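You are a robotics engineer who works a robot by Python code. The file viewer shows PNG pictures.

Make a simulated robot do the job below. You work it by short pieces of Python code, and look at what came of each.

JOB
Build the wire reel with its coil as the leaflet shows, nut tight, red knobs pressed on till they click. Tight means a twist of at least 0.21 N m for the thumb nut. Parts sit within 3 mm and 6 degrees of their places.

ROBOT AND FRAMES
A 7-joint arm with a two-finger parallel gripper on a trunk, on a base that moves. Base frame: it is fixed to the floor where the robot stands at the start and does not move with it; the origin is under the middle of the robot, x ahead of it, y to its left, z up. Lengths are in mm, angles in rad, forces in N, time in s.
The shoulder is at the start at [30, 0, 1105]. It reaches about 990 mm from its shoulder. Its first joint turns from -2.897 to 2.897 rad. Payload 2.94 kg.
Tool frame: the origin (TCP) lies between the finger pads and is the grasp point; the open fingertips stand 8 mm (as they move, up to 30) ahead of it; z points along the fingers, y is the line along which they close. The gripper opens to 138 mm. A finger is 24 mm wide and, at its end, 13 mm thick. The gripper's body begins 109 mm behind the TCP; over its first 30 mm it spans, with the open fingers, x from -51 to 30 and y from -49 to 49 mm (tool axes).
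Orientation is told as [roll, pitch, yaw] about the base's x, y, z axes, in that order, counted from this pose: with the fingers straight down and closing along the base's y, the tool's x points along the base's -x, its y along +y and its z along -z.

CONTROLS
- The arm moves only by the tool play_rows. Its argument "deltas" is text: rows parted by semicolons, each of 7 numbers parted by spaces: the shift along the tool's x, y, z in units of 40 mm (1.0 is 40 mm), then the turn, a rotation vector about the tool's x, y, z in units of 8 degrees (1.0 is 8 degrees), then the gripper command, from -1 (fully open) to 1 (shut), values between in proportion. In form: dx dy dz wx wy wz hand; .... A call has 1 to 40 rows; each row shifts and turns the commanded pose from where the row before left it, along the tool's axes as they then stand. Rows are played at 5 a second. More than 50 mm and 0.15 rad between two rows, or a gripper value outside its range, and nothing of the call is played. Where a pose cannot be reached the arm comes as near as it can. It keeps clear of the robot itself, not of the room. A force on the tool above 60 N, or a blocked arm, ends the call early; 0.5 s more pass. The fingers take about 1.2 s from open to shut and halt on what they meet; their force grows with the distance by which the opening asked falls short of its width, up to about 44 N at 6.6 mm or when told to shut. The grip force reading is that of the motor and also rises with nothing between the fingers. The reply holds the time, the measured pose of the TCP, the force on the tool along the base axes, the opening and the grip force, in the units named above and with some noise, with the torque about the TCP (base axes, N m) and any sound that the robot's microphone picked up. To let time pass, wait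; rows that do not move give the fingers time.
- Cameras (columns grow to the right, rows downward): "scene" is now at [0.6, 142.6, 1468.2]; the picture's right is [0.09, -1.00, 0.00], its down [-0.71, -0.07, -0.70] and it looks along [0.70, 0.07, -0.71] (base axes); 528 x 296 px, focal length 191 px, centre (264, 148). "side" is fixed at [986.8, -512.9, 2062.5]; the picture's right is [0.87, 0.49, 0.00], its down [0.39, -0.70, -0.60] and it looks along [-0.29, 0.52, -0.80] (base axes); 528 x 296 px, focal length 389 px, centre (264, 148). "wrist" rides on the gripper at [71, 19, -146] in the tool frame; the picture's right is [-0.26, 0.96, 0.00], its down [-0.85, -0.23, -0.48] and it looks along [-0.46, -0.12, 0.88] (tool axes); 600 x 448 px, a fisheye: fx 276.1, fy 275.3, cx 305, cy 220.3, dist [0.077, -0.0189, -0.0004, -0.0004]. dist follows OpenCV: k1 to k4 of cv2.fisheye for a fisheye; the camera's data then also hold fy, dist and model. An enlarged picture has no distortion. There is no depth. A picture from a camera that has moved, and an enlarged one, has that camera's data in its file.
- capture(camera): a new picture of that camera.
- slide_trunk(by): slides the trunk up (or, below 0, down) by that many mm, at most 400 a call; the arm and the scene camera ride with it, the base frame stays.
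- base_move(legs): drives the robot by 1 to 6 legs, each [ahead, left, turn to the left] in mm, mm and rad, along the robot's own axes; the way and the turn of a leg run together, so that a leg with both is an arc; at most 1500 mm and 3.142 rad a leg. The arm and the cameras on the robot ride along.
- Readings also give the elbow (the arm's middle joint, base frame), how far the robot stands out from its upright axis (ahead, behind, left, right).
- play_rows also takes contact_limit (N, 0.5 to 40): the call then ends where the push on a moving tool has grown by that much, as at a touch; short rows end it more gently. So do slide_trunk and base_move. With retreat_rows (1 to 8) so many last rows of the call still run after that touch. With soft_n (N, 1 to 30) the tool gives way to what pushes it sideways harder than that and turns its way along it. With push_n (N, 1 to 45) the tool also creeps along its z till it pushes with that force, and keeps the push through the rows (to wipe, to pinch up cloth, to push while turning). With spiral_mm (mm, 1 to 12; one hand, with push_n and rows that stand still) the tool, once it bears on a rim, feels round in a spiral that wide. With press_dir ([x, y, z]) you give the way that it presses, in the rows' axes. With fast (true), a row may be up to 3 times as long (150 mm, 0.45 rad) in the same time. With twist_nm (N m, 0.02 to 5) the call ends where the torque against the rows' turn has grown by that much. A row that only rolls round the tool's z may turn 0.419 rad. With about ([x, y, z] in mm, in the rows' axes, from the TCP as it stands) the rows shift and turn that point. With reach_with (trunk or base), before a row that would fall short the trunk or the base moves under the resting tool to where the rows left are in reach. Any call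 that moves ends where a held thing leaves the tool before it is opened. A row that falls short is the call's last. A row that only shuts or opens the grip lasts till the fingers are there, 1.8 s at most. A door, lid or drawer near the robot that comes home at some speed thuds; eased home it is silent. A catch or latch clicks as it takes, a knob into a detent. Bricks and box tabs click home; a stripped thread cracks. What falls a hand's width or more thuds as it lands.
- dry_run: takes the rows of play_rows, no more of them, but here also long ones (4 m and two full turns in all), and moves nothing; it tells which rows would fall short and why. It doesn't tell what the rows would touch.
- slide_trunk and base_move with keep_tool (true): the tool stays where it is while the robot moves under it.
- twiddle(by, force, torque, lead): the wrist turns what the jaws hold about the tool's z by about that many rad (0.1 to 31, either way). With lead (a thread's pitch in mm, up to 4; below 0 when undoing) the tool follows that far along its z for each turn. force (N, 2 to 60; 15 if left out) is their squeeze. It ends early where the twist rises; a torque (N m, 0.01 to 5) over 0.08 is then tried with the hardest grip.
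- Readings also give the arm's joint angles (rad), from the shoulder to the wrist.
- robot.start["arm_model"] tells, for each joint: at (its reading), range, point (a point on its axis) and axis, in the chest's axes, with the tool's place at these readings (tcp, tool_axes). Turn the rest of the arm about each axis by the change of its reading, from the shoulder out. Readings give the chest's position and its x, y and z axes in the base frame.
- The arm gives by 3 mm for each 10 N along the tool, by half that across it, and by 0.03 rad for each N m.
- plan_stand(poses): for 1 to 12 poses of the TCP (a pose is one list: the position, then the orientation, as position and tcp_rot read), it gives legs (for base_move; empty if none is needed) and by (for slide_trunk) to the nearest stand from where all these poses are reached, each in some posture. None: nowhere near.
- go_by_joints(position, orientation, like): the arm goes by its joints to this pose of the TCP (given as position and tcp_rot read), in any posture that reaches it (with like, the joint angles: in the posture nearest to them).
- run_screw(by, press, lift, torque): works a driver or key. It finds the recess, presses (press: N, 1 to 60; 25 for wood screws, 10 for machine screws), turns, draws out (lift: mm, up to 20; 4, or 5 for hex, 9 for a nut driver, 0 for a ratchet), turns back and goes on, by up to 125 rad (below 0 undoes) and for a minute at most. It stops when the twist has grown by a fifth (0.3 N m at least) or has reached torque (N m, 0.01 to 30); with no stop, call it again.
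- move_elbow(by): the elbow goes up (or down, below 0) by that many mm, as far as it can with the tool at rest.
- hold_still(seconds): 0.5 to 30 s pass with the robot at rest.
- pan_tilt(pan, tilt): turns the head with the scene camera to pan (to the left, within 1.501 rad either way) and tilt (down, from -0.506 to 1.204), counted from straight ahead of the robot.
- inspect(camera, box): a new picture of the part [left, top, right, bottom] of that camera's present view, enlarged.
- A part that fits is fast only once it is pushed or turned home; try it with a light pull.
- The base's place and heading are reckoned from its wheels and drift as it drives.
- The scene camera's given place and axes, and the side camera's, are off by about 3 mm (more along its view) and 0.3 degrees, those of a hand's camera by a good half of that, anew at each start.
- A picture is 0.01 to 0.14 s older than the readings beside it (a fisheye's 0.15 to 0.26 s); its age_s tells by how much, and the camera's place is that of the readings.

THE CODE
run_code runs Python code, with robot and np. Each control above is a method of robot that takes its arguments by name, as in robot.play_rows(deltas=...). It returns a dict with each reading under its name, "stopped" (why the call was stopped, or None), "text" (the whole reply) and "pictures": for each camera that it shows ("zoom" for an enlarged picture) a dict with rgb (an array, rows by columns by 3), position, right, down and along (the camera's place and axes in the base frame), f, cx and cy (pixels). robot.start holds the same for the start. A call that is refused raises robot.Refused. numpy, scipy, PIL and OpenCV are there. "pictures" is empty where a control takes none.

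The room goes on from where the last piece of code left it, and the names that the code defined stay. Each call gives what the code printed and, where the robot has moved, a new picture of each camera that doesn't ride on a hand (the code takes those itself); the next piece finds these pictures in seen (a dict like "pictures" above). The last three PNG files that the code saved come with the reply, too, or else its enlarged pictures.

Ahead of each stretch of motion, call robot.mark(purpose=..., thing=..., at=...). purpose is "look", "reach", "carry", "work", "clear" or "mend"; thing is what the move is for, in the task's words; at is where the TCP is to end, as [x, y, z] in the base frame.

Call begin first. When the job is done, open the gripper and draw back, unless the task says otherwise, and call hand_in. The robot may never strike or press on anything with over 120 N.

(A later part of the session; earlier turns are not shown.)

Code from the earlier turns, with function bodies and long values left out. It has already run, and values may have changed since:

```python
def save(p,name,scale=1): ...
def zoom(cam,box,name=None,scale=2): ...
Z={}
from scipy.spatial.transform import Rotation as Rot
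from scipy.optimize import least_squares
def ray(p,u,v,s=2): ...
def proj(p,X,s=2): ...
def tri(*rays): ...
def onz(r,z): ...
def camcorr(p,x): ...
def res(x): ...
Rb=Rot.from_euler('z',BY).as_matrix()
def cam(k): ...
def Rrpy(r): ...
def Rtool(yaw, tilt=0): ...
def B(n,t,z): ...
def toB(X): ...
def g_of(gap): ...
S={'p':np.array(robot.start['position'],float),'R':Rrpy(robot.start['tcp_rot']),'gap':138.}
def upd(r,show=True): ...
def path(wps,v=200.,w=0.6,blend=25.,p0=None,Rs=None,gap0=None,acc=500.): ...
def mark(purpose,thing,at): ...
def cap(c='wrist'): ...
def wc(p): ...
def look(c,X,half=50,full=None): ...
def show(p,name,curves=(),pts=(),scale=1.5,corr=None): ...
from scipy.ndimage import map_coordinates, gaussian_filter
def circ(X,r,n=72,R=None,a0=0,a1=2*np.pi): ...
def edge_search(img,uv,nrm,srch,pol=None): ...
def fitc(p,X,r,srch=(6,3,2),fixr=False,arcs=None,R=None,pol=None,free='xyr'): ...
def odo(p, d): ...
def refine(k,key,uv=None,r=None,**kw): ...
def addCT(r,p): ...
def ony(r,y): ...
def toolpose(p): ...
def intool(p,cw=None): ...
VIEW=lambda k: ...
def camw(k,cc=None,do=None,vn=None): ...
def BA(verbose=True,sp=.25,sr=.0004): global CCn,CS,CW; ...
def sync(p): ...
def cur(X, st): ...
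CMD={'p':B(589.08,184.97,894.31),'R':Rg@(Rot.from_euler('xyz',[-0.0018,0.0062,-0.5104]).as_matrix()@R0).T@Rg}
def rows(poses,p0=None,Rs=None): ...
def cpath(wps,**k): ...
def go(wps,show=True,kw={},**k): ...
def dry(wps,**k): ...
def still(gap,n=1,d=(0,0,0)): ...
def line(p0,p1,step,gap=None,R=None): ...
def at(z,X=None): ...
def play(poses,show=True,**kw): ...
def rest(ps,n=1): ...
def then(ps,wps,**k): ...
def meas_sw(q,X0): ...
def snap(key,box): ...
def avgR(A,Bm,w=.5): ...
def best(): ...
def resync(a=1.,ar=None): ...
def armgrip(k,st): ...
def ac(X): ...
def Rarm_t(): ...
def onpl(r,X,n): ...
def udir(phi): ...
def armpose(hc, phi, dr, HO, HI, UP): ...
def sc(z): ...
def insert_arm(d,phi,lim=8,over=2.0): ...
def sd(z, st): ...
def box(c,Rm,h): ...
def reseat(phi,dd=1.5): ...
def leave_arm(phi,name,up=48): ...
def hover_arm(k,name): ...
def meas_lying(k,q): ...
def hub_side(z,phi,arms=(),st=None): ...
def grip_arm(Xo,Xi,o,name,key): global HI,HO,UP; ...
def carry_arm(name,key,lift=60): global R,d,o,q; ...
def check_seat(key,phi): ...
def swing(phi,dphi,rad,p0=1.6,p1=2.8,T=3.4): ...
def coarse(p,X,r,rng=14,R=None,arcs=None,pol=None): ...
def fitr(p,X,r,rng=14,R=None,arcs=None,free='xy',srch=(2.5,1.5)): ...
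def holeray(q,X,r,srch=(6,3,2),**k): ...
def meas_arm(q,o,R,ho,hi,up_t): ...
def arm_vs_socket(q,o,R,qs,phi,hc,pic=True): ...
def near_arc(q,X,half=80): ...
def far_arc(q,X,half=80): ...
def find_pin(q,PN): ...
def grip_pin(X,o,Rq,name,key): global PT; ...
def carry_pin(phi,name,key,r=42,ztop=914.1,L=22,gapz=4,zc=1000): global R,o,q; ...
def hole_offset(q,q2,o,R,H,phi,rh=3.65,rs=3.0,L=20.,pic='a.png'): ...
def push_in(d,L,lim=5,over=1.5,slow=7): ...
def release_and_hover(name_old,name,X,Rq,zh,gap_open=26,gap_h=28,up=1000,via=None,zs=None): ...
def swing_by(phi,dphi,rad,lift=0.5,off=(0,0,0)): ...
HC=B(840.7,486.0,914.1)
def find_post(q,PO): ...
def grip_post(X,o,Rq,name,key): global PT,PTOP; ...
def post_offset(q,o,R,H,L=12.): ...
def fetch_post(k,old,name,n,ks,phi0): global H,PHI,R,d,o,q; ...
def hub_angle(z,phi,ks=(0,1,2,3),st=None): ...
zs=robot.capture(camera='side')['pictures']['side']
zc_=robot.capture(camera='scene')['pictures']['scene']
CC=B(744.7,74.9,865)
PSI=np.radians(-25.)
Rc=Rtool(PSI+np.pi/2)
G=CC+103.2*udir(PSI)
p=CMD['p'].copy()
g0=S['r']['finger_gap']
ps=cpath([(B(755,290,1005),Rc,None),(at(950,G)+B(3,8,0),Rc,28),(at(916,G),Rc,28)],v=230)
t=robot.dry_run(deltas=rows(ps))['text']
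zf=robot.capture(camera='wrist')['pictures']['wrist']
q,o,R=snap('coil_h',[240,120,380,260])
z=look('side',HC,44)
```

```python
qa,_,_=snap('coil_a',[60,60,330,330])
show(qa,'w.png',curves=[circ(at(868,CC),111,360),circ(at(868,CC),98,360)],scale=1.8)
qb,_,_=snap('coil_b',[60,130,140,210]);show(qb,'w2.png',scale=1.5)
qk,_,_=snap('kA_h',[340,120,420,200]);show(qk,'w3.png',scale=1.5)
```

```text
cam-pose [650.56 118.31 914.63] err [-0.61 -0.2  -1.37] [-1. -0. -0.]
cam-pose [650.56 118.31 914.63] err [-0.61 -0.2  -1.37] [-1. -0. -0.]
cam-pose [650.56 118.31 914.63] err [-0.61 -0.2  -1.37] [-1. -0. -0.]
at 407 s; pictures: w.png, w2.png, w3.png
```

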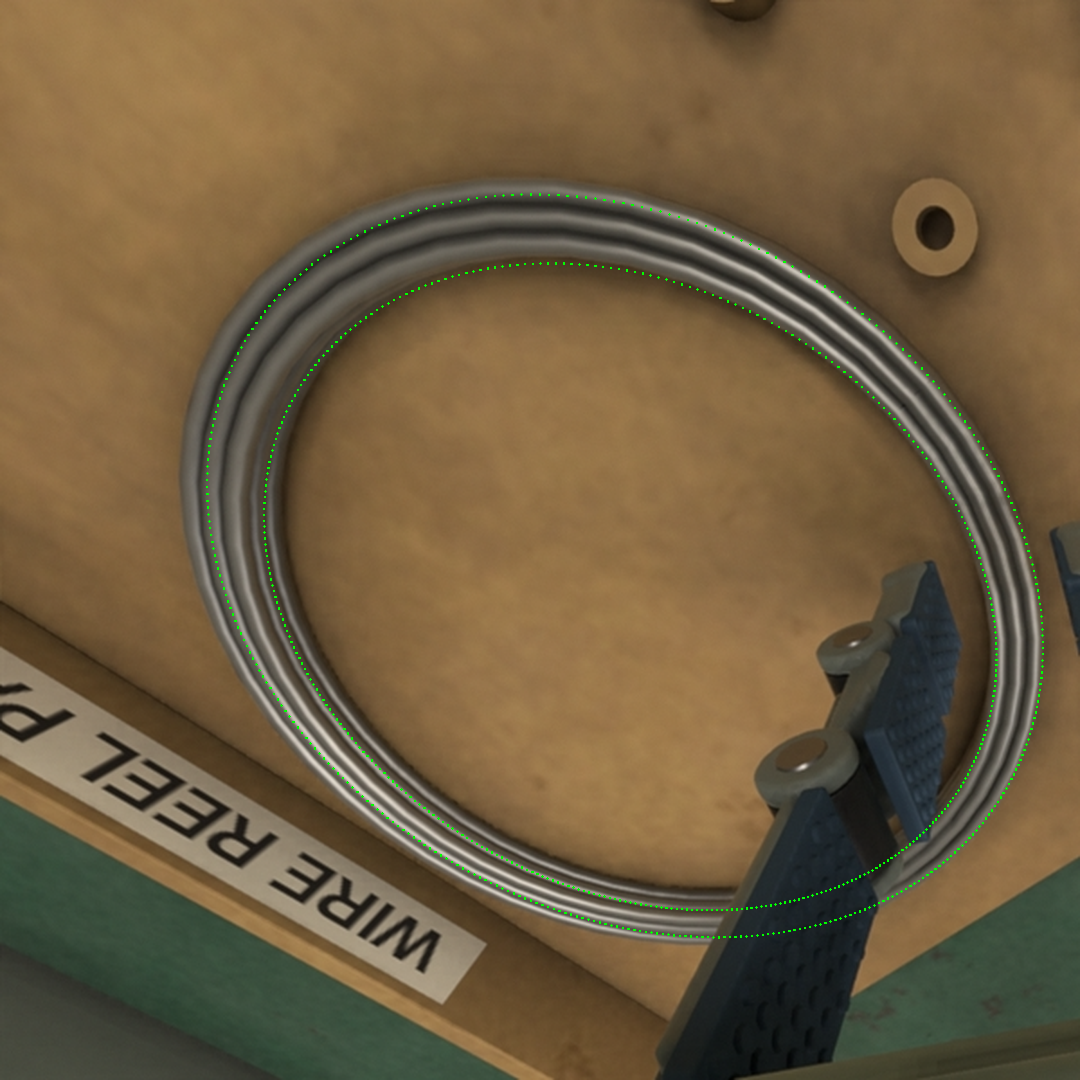

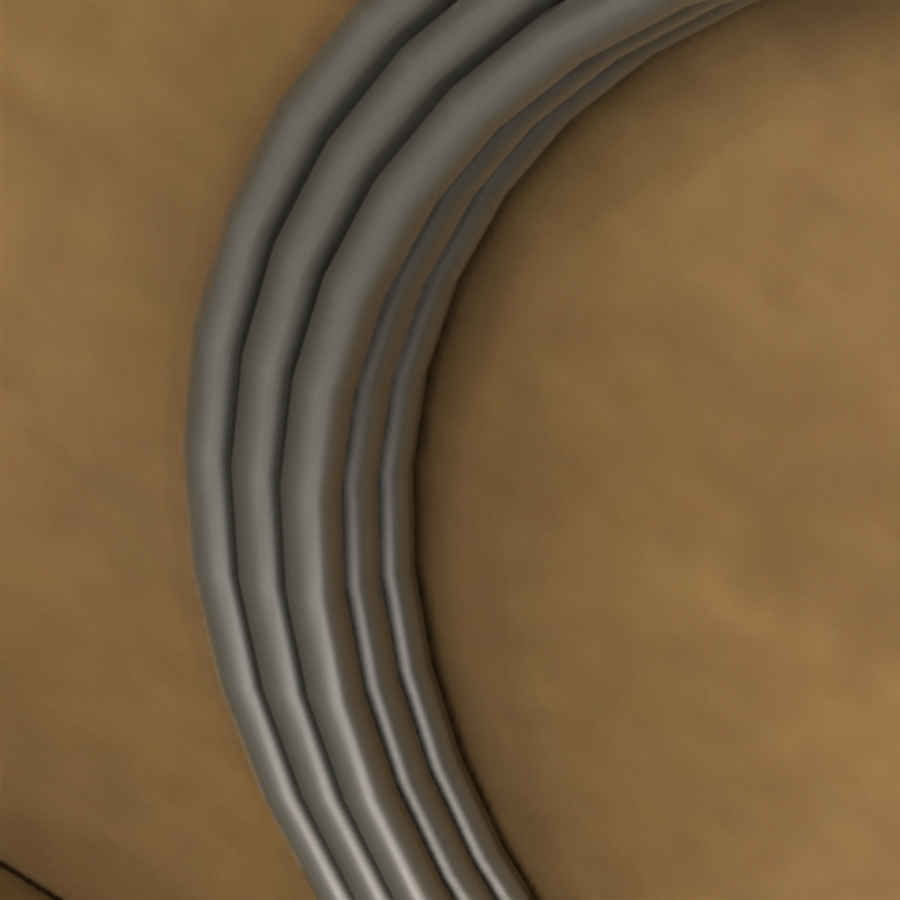

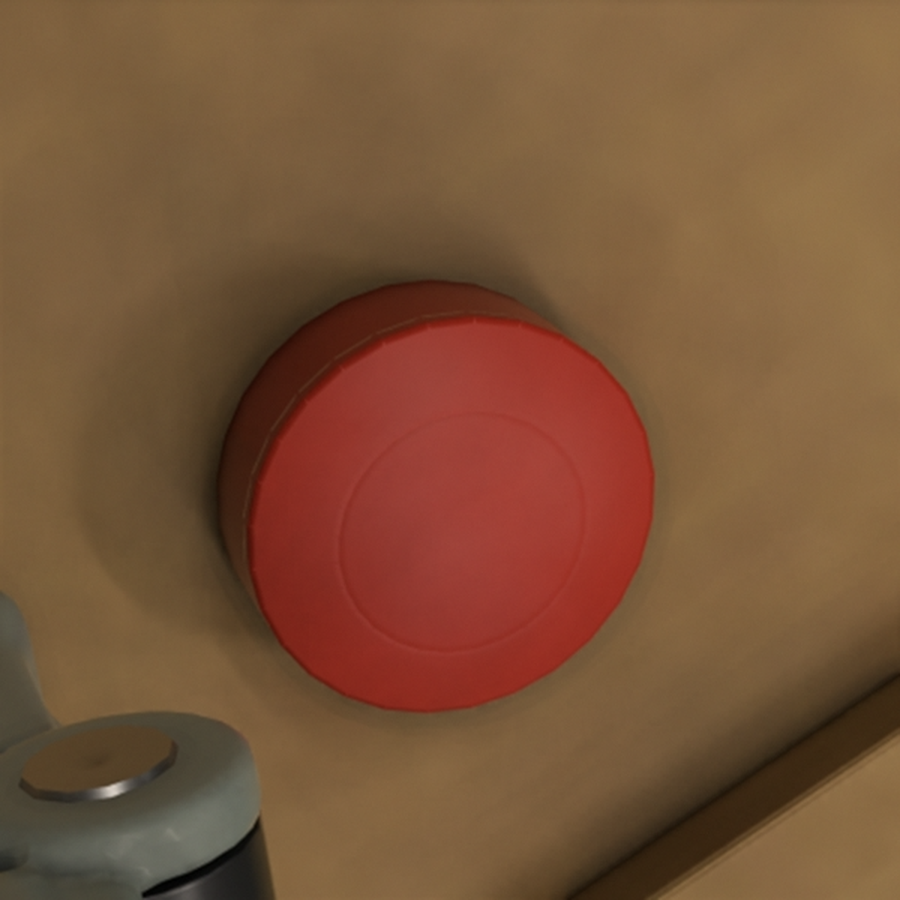

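```python
def coil_sil(q,C,Rc_,g,a):
    Rm,w,h=g;rw=w/6
    b=np.linspace(0,2*np.pi,48,endpoint=False)
    sec=np.concatenate([np.stack([sx*(w/2-rw)+rw*np.cos(b),sz*(h/2-rw)+rw*np.sin(b)],1) for sx in(-1,1) for sz in(-1,1)])
    e=np.stack([np.cos(a),np.sin(a),0*a],1)@Rc_.T;e2=np.stack([np.cos(a+.01),np.sin(a+.01),0*a],1)@Rc_.T;ez=Rc_[:,2]
    uv=proj(q,C+Rm*e,1);tg=proj(q,C+Rm*e2,1)-uv;tg/=np.linalg.norm(tg,axis=1)[:,None];nr=np.stack([tg[:,1],-tg[:,0]],1)
    nr*=np.sign(((proj(q,C+(Rm+1)*e,1)-uv)*nr).sum(1))[:,None]
    P=C+(Rm+sec[None,:,0,None])*e[:,None,:]+sec[None,:,1,None]*ez
    U=proj(q,P.reshape(-1,3),1).reshape(len(a),-1,2);d=((U-uv[:,None])*nr[:,None]).sum(2)
    i=np.arange(len(a));return np.r_[U[i,d.argmax(1)],U[i,d.argmin(1)]],np.r_[nr,-nr],np.r_[P[i,d.argmax(1)],P[i,d.argmin(1)]]
def fitcoil(qs,C,Rc_,g,free,srch=(10,6,3),arcs=None,chroma=True,masks=None):
    x0=np.r_[C,0,0,g];free=np.array(free);a=np.radians(np.arange(0,360,3.)) if arcs is None else np.concatenate([np.radians(np.arange(u,v,3.)) for u,v in arcs])
    def un(x):
        y=x0.copy();y[free]+=x;return y[:3],Rot.from_rotvec([y[3]/100,y[4]/100,0]).as_matrix()@Rc_,y[5:]
    x=np.zeros(len(free));imgs=[]
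    for q in qs:
        im=np.stack([gaussian_filter(np.asarray(q['rgb'])[...,c].astype(float),.8) for c in range(3)],-1)
        if chroma: im=200*im/(im.sum(2,keepdims=True)+10)
        imgs.append(im)
    for sr in srch:
        obs=[]
        for q,im in zip(qs,imgs):
            uv,nr,_=coil_sil(q,*un(x),a);E,m=edge_search(im,uv,nr,sr)
            ok=(m>.3*np.median(m))&(E[:,0]>3)&(E[:,1]>3)&(E[:,0]<im.shape[1]-3)&(E[:,1]<im.shape[0]-3);obs.append((E,nr,ok))
        def f(x): return np.concatenate([((coil_sil(q,*un(x),a)[0]-E)*nr).sum(1)[ok] for q,(E,nr,ok) in zip(qs,obs)]+[1e-3*x])
        s=least_squares(f,x,loss='cauchy',f_scale=.5,diff_step=None,x_scale=1.,jac='3-point');x=s.x
    return (*un(x),float(np.median(abs(s.fun))))
def showcoil(q,name,C,Rc_,g,**k):
    return show(q,name,curves=[coil_sil(q,C,Rc_,g,np.radians(np.arange(0,360,2.)))[2]]+k.pop('curves',[]),**k)
zs_=sd(robot.inspect(camera='side',box=[238,162,348,224])['pictures']['zoom'],3)
C1,R1,g1,res=fitcoil([qa],at(866,CC),np.eye(3),[105,14,14],[0,1,5,6,7]);print(toB(C1),g1,res)
C1,R1,g1,res=fitcoil([qa],C1,np.eye(3),g1,[0,1,2,3,4,6,7],srch=(4,3));print(toB(C1),g1,res,R1[:,2])
showcoil(qa,'w.png',C1,R1,g1,scale=1.8)
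C2,R2,g2,res=fitcoil([zs_],at(866,CC),np.eye(3),[105,14,14],[0,1,5,6,7],srch=(5,3,2));print(toB(C2),g2,res)
showcoil(zs_,'w2.png',C2,R2,g2,scale=2.2)
```

```text
[745.02  72.8  866.  ] [105.1   14.17  13.71] 0.23914113456859792
[745.03  72.74 865.93] [105.1   14.23  13.7 ] 0.2294361601642071 [-0. -0.  1.]
[745.73  73.41 866.  ] [104.97  13.79  13.45] 0.23562588768974196
at 407 s; pictures: w.png, w2.png
```

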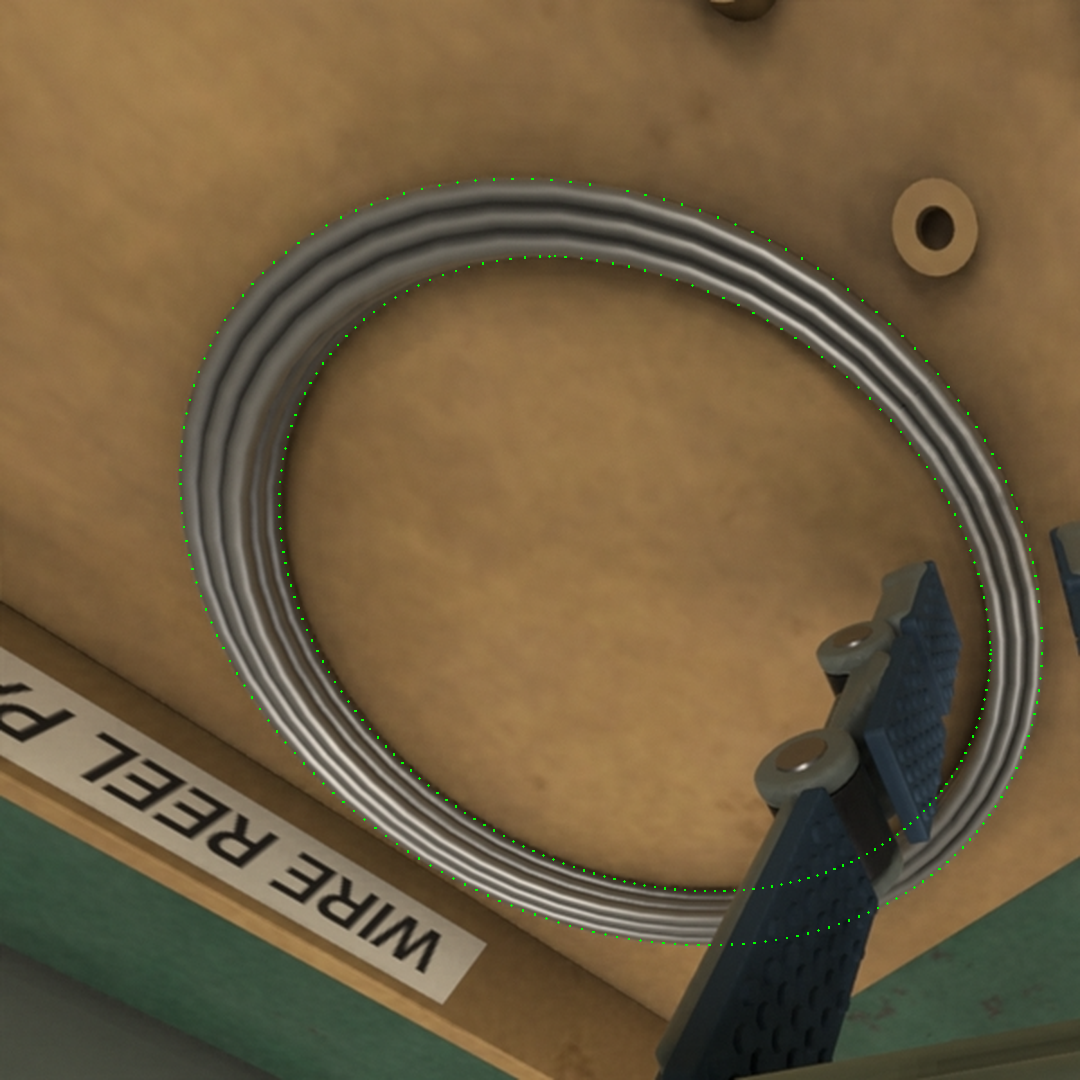

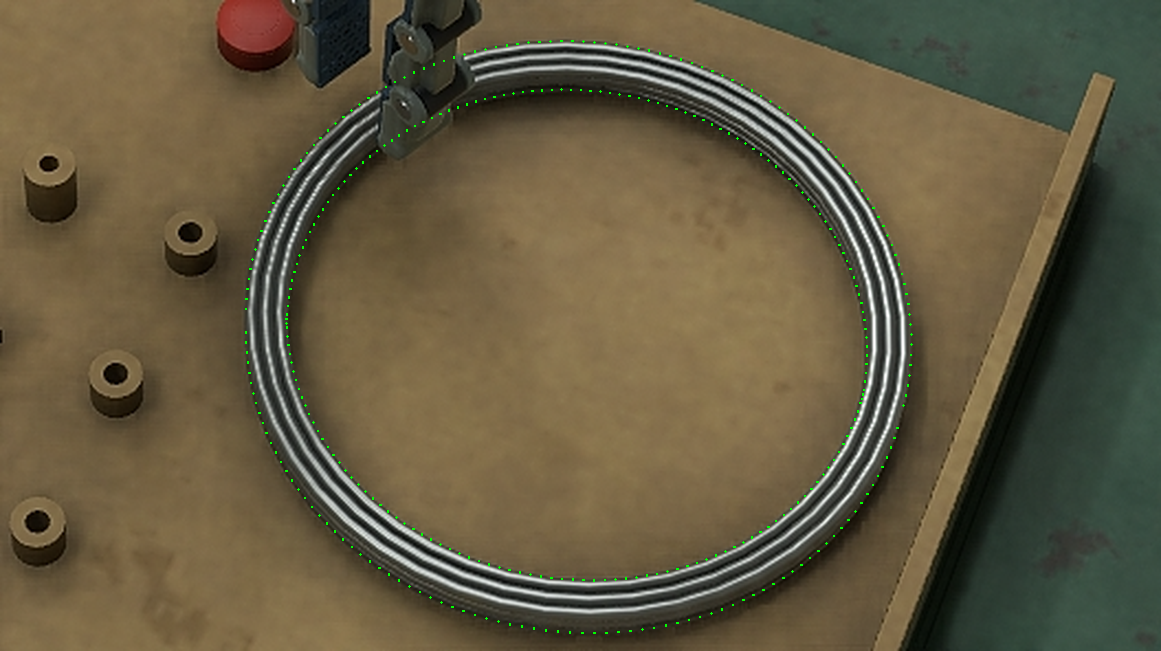

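```python
GC=np.array([105.,14.,14.])
Gt=C1+105*udir(PSI);Gt[2]=890.4
d=Gt-o;print(toB(d))
p=CMD['p'].copy();tgt=p+d
mark('reach','coil',tgt)
ps=cpath([(at(p[2]-8,tgt),None,26),(tgt+[0,0,3],None,24)],v=60)+line(tgt+[0,0,3],tgt,1.5,gap=24)
r=play(ps,contact_limit=6)
r=play([(CMD['p'],CMD['R'],g) for g in (20,16,13,10,6,4,4)])
q,o,R=snap('coil_g',[60,60,350,350])
C3,R3,_,res=fitcoil([q],C1,np.eye(3),GC,[0,1,2,3,4],srch=(8,4,3));print(toB(C3),R3[:,2],res,'in tool',R.T@(C3-o))
showcoil(q,'w.png',C3,R3,GC,scale=1.6)
q2,_,_=snap('coil_g2',[260,140,360,240]);show(q2,'w2.png',scale=1.4)
```

```text
[ -0.7   -1.2  -24.23]
t=408.1 B [649.71 119.   892.3 ] F [ 0.07 -0.31 -0.2 ] T [ 0.    0.02 -0.01] gap 24.8 0.0 err [-0.76  1.68  0.53] [0. 1. 1.]
t=410.1 B [649.56 118.51 892.1 ] F [ 0.09 -0.11 -0.6 ] T [-0.02  0.01 -0.29] gap 13.7 43.8 err [-0.91  1.19  0.33] [-3.  0. -7.]
     ['mean force: [-0.02, -0.22, 0.18]']
cam-pose [649.95 118.61 892.47] err [-0.52  1.3   0.7 ] [-2. -2. -7.]
[745.16  74.16 867.03] [-0. -0.  1.] 0.2462067876240363 in tool [  -0.67 -104.99   25.75]
cam-pose [649.95 118.61 892.47] err [-0.52  1.3   0.7 ] [-2. -2. -7.]
at 410 s; pictures: scene, side, w.png, w2.png
```

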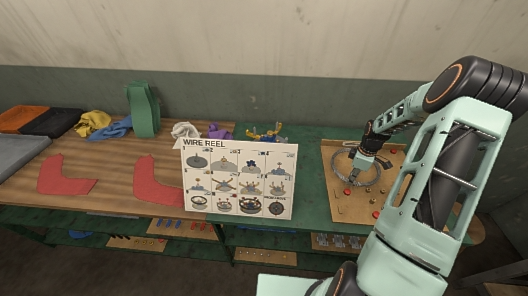

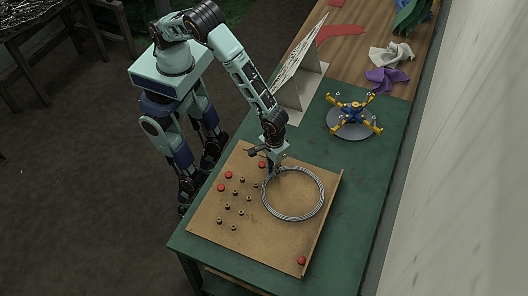

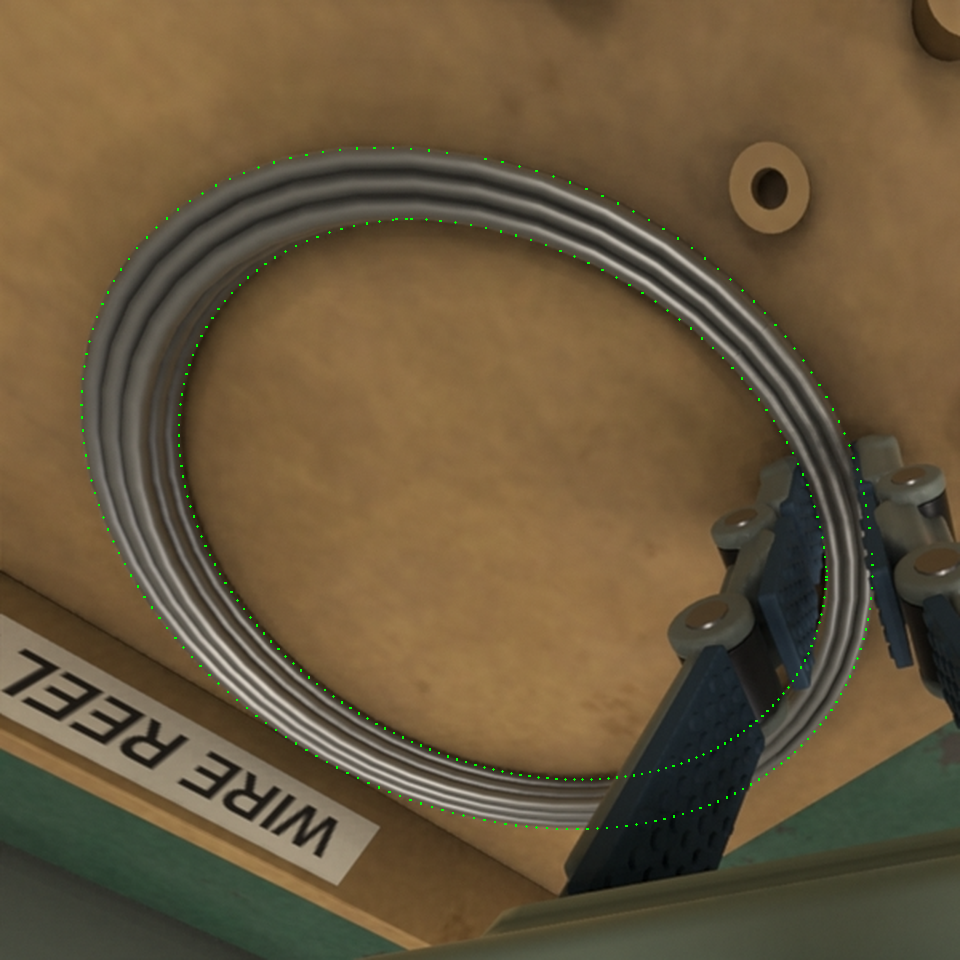

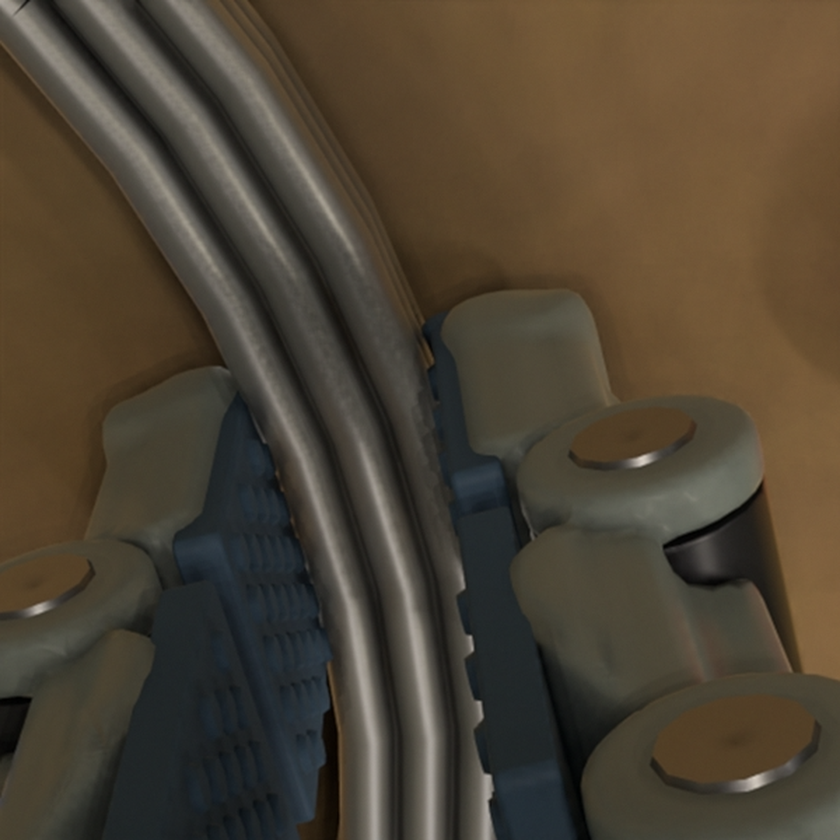

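```python
p=CMD['p'].copy();mark('carry','coil',B(745,442,940))
ps=line(p,p+[0,0,9],3)+line(p+[0,0,9],p+[0,0,30],5.5)
r=play(rest(ps,3))
q,o,R=snap('coil_l',[60,60,350,350])
C4,R4,_,res=fitcoil([q],o+R@[-0.67,-105,25.75],np.eye(3),GC,[0,1,2,3,4],srch=(16,12,8,4,3));print(toB(C4),Rb.T@R4[:,2]*1000,res,'in tool',R.T@(C4-o),R.T@R4[:,2]*1000)
showcoil(q,'w.png',C4,R4,GC,scale=1.6)
q2,_,_=snap('coil_g2',[260,140,360,240]);show(q2,'w2.png',scale=1.4)
zs_=sd(robot.inspect(camera='side',box=[238,156,348,218])['pictures']['zoom'],3);showcoil(zs_,'w3.png',C4,R4,GC,scale=2.2)
```

```text
t=412.9 B [650.09 118.76 921.6 ] F [ 0.14 -0.62 -7.3 ] T [ 0.18  0.47 -0.03] gap 14.6 44.2 err [-0.38  1.44 -0.17] [2. 1. 4.]
     ['mean force: [0.24, -0.06, -6.61]']
cam-pose [649.62 117.73 922.71] err [-0.86  0.41  0.95] [ 2. -1.  4.]
[746.21  74.22 896.24] [-48.53 -49.87 997.58] 1.064878003675309 in tool [  -0.92 -105.94   26.45] [  63.98   23.37 -997.68]
cam-pose [649.62 117.73 922.71] err [-0.86  0.41  0.95] [ 2. -1.  4.]
at 413 s; pictures: scene, side, w.png, w2.png, w3.png
```

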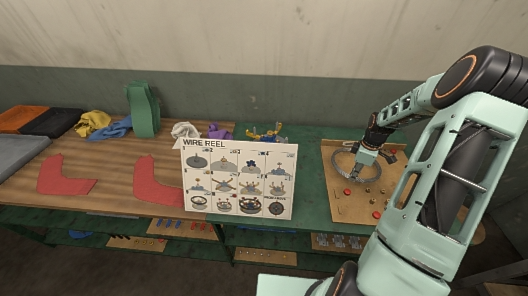

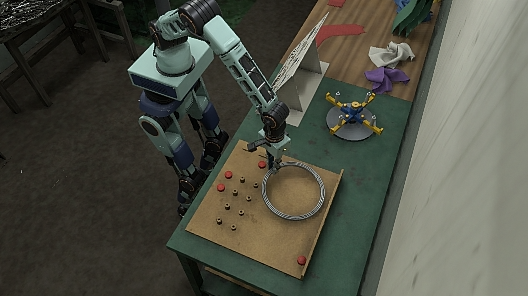

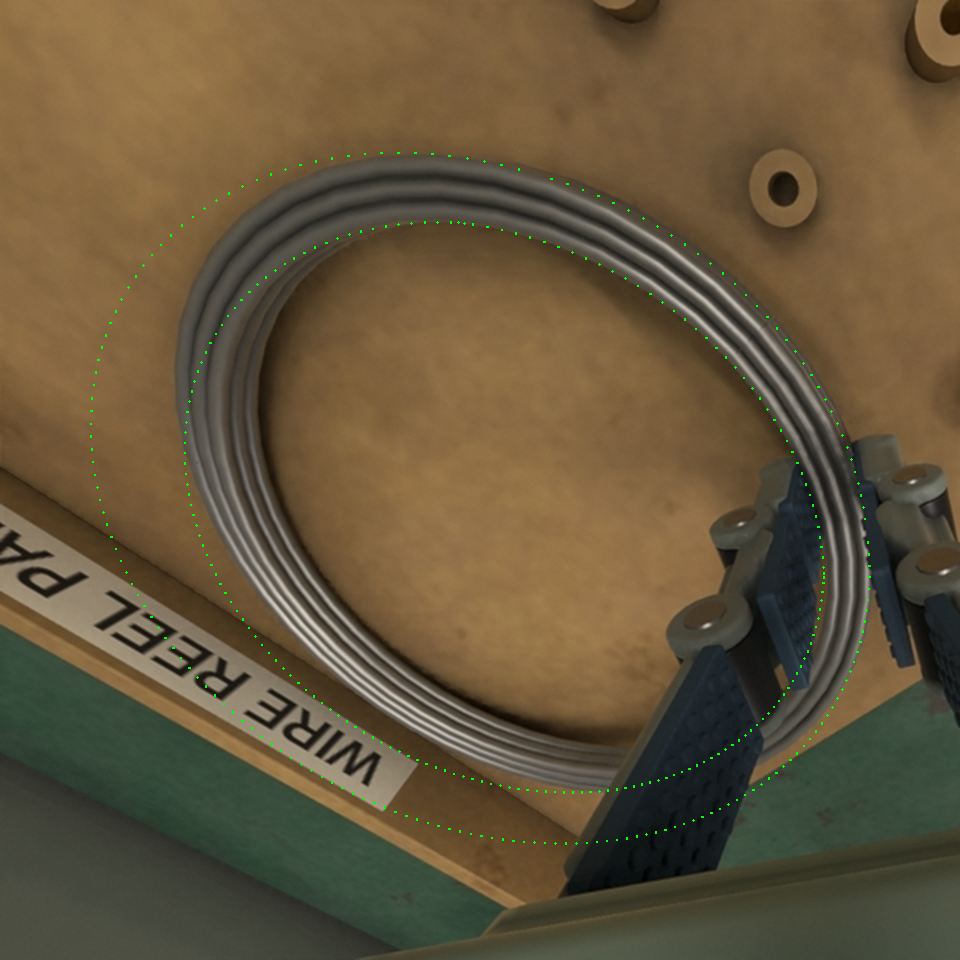

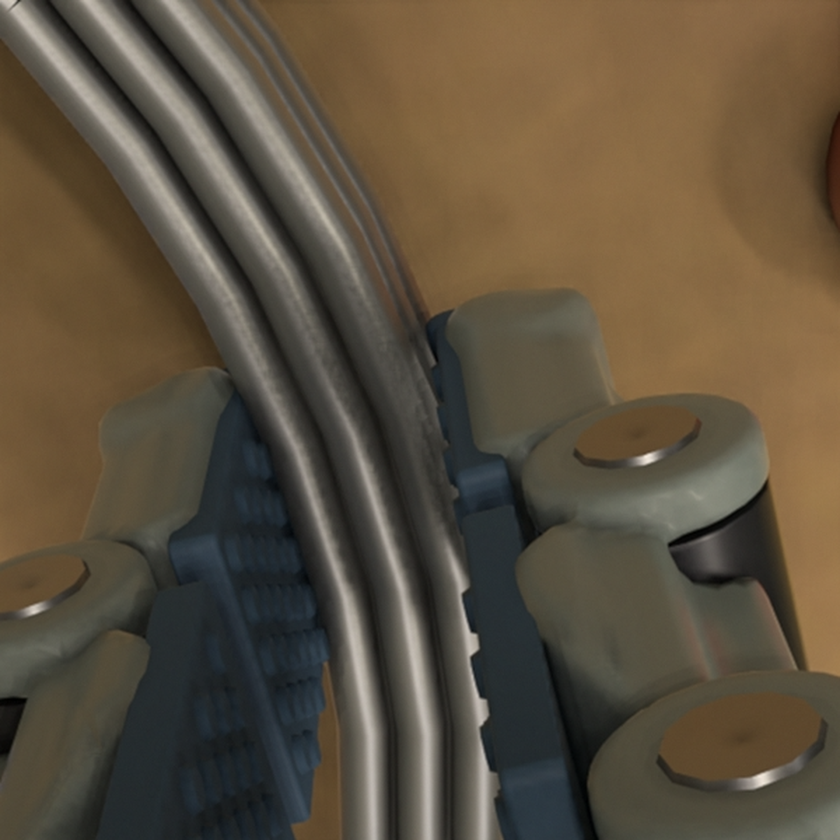

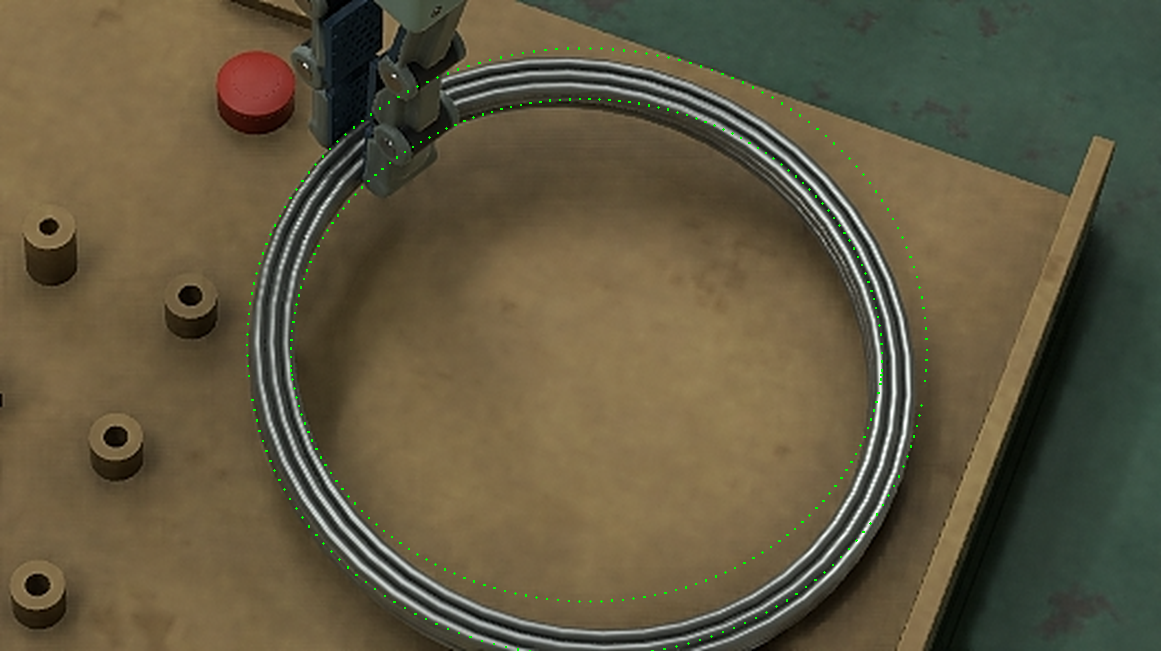

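```python
ax=R@[1,0,0]
def coil_guess(o,R,th,grip=(-0.67,0,25.75)):
    Rt=Rot.from_rotvec(R@[1,0,0]*th).as_matrix();g=o+R@grip
    return g+Rt@(R@[0,-105,0]),Rt@R@np.diag([1,-1,-1.])
for th in(0.13,-0.13):
    Cg,Rg=coil_guess(o,R,th);print(th,toB(Cg))
Cg,Rg=coil_guess(o,R,0.13)
if Cg[2]>o[2]-25: Cg,Rg=coil_guess(o,R,-0.13)
C4,R4,_,res=fitcoil([q],Cg,Rg,GC,[0,1,2,3,4],srch=(12,8,4,3));print(toB(C4),Rb.T@R4[:,2]*1000,res,'in tool',R.T@(C4-o),R.T@R4[:,2]*1000)
def coil_low(C,Rc_): 
    n=Rc_[:,2];s=np.hypot(n[0],n[1]);return C[2]-(112-2.33)*s-(7-2.33)*abs(n[2])-2.33
def grip_pt(C,Rc_,o,R):
    v=o+R@[0,0,25]-C;n=Rc_[:,2];v-=n*(v@n);return R.T@(C+105*v/np.linalg.norm(v)-o)
print('lowest',coil_low(C4,R4),'grip',grip_pt(C4,R4,o,R))
showcoil(q,'w.png',C4,R4,GC,scale=1.6)
C5,R5,_,res=fitcoil([zs_],C4,R4,GC,[0,1,2,3,4],srch=(5,3,2));print(toB(C5),Rb.T@R5[:,2]*1000,res,coil_low(C5,R5))
showcoil(zs_,'w3.png',C4,R4,GC,scale=2.2)
print(S['r']['text'])
```

```text
0.13 [744.44  74.73 910.56]
-0.13 [744.45  74.78 883.33]
[744.46  75.85 882.16] [117.09 -59.32 991.35] 0.2792959576980446 in tool [  -1.65 -103.67   40.54] [   3.18 -130.98 -991.38]
lowest 860.8006982955297 grip [-0.    0.41 26.79]
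[745.73  76.87 879.69] [122.47 -65.34 990.32] 0.2724769786480402 857.5120660029033
clock: 412.9
position: [634.8, 183.7, 921.6]
tcp_rot: [0.002, -0.001, 1.239]
contact_force: [0.2, -0.6, -7.3]
mean force: [0.24, -0.06, -6.61]
torque: [0.13, 0.49, -0.03]
finger_gap: 14.6
grasp_force: 44.2
joint angles: [0.571, 0.803, 0.271, 1.681, -0.3, 0.7, -1.29]
elbow: [384.8, 204.4, 1444.0]
joints allow a turn about the tool's z of: [5.236, -2.269]
trunk travel left (down, up): [-435.0, 19.0]
robot x, y, heading: [99.5, 324.9, 0.1]
stands out: [575.0, 283.0, 283.0, 283.0]
chest position: [99.6, 323.0, 1215.4]
chest axes: [[0.9952, 0.0975, -0.0007], [-0.0975, 0.9952, 0.0003], [0.0007, -0.0002, 1.0]]
head pan, tilt: [0.093, 0.794]
at 413 s; pictures: w.png, w3.png
```

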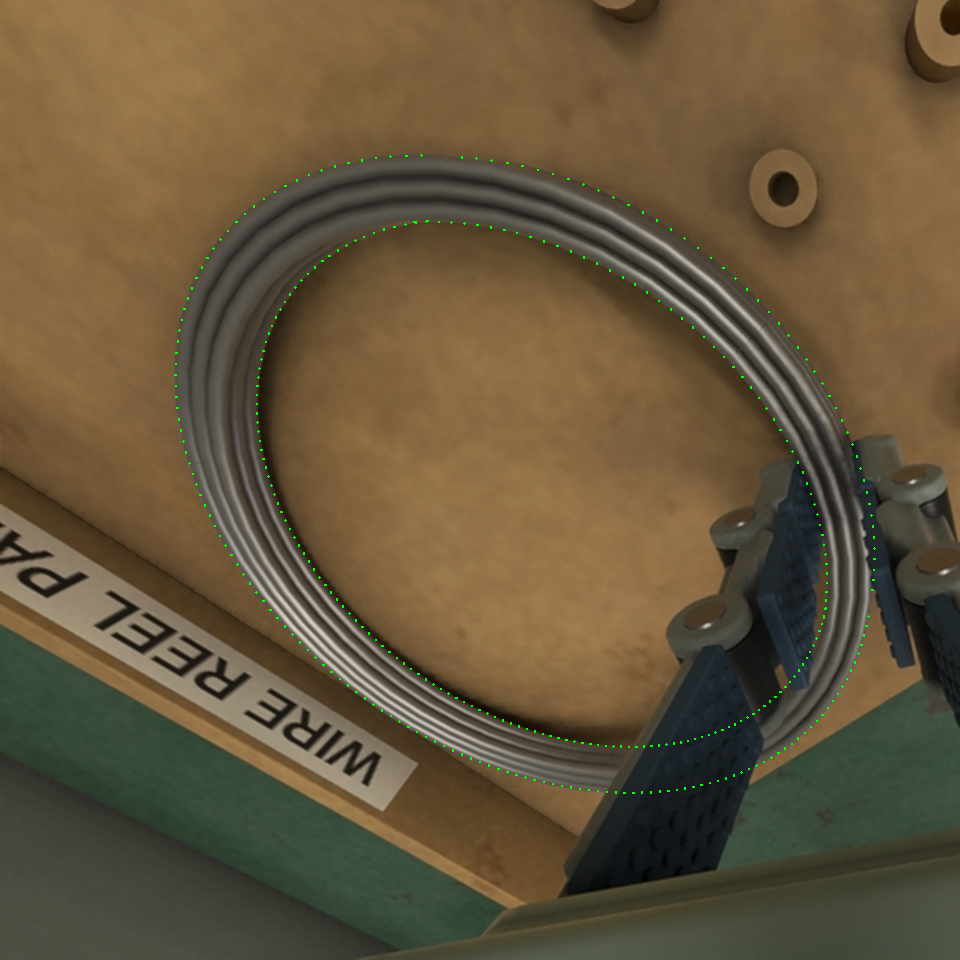

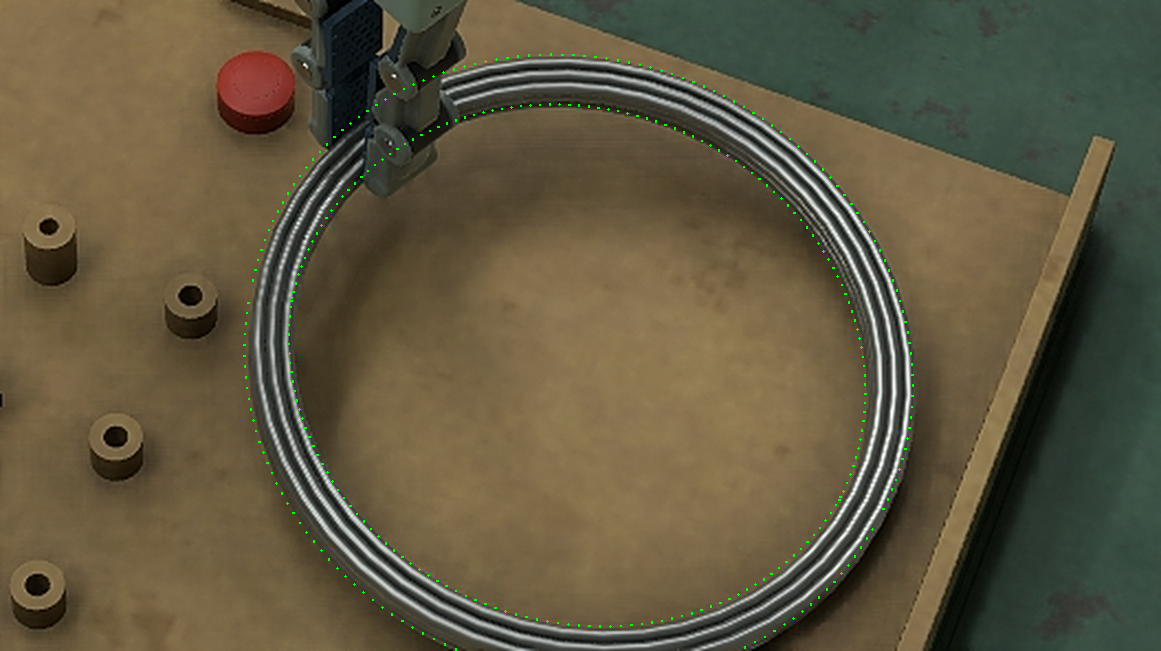

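```python
from scipy.spatial.transform import Rotation as Rot
UP=np.array([0,0,1.])
def tiltR(psi,th): # raises the side at psi
    return Rot.from_rotvec(np.cross(udir(psi),UP)*th).as_matrix()
ZG=18.5;LAM=np.radians(11)
def tool_for(C,psi,th,lam=None,zg=None):
    T=tiltR(psi,th);R=T@Rtool(psi-np.pi/2,LAM if lam is None else lam);g=C+105*(T@udir(psi))
    return g-R@[0,0,ZG if zg is None else zg],R
# sampled coil surface (ring frame: x toward the low side, z normal)
al=np.radians(np.arange(0,360,.5))
def ring_pts(xc,zc,th):
    P=[]
    for rho,h in[(98,-7),(98,7),(112,-7),(112,7),(105,-7),(101.5,-7),(108.5,-7),(98,0)]:
        P.append(np.stack([xc+rho*np.cos(al)*np.cos(th)+h*np.sin(th),rho*np.sin(al),zc-rho*np.cos(al)*np.sin(th)+h*np.cos(th)],1))
    return np.concatenate(P)
def seat_z(xc,th):
    P=ring_pts(xc,0,th);on=(abs(abs(P[:,0])-abs(P[:,1]))<9.9);return -P[on,2].min()
def post_clear(xc,zc,th):
    P=ring_pts(xc,zc,th);out=[]
    for sx in(1,-1):
        r=np.hypot(P[:,0]-sx*60.81,abs(P[:,1])-60.81);d=[]
        for rr,top in[(7.5,45),(4,54.2)]:
            a=r-rr;b=P[:,2]-top;d.append(np.where((a>0)&(b>0),np.hypot(a,b),np.maximum(a,b)).min())
        out.append(min(d))
    ra=(abs(P[:,0])+abs(P[:,1]))/2**.5;la=abs(abs(P[:,0])-abs(P[:,1]))/2**.5
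    dh=np.linalg.norm(np.stack([np.maximum(128-ra,0),np.maximum(la-7,0),np.maximum(P[:,2]-16,0)],1),axis=1).min()
    return out[0],out[1],dh
for thd in[70,66,60,50,40,35,30,26,24,22,20,18,16,14,12,10,8,5,2,0]:
    th=np.radians(thd);xs=np.arange(-8,75,.5);ok=[]
    for x in xs:
        c=post_clear(x,seat_z(x,th),th);ok.append(min(c))
    ok=np.array(ok);i=ok.argmax();good=xs[ok>0.05]
    # contiguous range round the best
    lo=i;hi=i
    while lo>0 and ok[lo-1]>.05: lo-=1
    while hi<len(xs)-1 and ok[hi+1]>.05: hi+=1
    print(thd,'best xc',xs[i],'clear %.1f'%ok[i],'range',xs[lo],xs[hi],'zc %.1f'%seat_z(xs[i],th),np.round(post_clear(xs[i],seat_z(xs[i],th),th),1))
# holders in the present wrist picture
qh,_,_=snap('hold',[220,0,400,120])
for X in[B(612,50,872),B(612,-10,872),B(559,50,882)]:
    try: Xh,rh,res=fitc(qh,coarse(qh,X,9.5,14,None,None),9.5,srch=(3,2),free='xyr');print(toB(Xh),rh,res)
    except Exception as e: print(e)
show(qh,'w.png',curves=[circ(B(612,50,872),9.5),circ(B(612,-10,872),9.5),circ(B(559,50,882),9.5)],scale=1.6)
```

```text
70 best xc -8.0 clear 21.9 range -8.0 14.0 zc 106.9 [21.9 61.1 63.5]
66 best xc -8.0 clear 16.0 range -8.0 8.0 zc 103.3 [16.  63.9 58.4]
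60 best xc -8.0 clear 7.5 range -8.0 -0.5 zc 96.7 [ 7.5 66.1 51.3]
50 best xc 34.0 clear 7.2 range 25.5 43.0 zc 69.3 [ 7.5 75.1  7.2]
40 best xc 25.0 clear 7.6 range 15.5 35.0 zc 58.9 [ 7.8 50.7  7.6]
35 best xc 21.0 clear 7.9 range 11.5 32.0 zc 53.1 [ 7.9 37.8  8. ]
30 best xc 18.0 clear 8.0 range 7.5 29.0 zc 47.0 [ 8.4 24.9  8. ]
26 best xc 15.5 clear 8.4 range 4.5 27.0 zc 42.2 [ 8.5 14.6  8.4]
24 best xc 14.5 clear 8.5 range 3.0 26.5 zc 39.4 [8.6 9.1 8.5]
22 best xc 8.0 clear 4.5 range 2.0 25.5 zc 37.9 [ 4.7  4.5 12.5]
20 best xc 4.5 clear 3.0 range 1.0 8.5 zc 35.7 [ 3.   3.3 14.5]
18 best xc 3.5 clear 3.0 range 0.0 9.0 zc 33.0 [ 3.   3.1 14.7]
16 best xc 2.0 clear 2.5 range -1.0 5.0 zc 30.2 [ 2.6  2.5 15.4]
14 best xc 1.0 clear 2.3 range -2.0 3.5 zc 27.4 [ 2.5  2.3 15.7]
12 best xc 0.0 clear 2.4 range -3.0 4.5 zc 24.6 [ 2.4  2.6 16.2]
10 best xc 0.0 clear 2.9 range -3.5 3.5 zc 21.6 [ 2.9  2.9 16. ]
8 best xc 0.0 clear 3.3 range -4.0 4.0 zc 18.7 [ 3.3  3.3 15.9]
5 best xc 0.0 clear 3.9 range -5.0 5.0 zc 14.3 [ 3.9  3.9 15.8]
2 best xc 0.0 clear 4.3 range -5.5 5.5 zc 9.9 [ 4.3  4.3 15.9]
0 best xc 0.0 clear 4.5 range -6.0 6.0 zc 7.0 [ 4.5  4.5 16. ]
cam-pose [649.62 117.73 922.71] err [-0.86  0.41  0.95] [ 2. -1.  4.]
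[611.55  49.62 872.  ] 9.097312825104623 0.08810833797599825
[611.34 -11.16 872.  ] 9.100151242847527 0.09165038851949334
[557.87  49.8  882.  ] 9.09715628069711 0.0861795520733285
at 413 s; pictures: w.png
```

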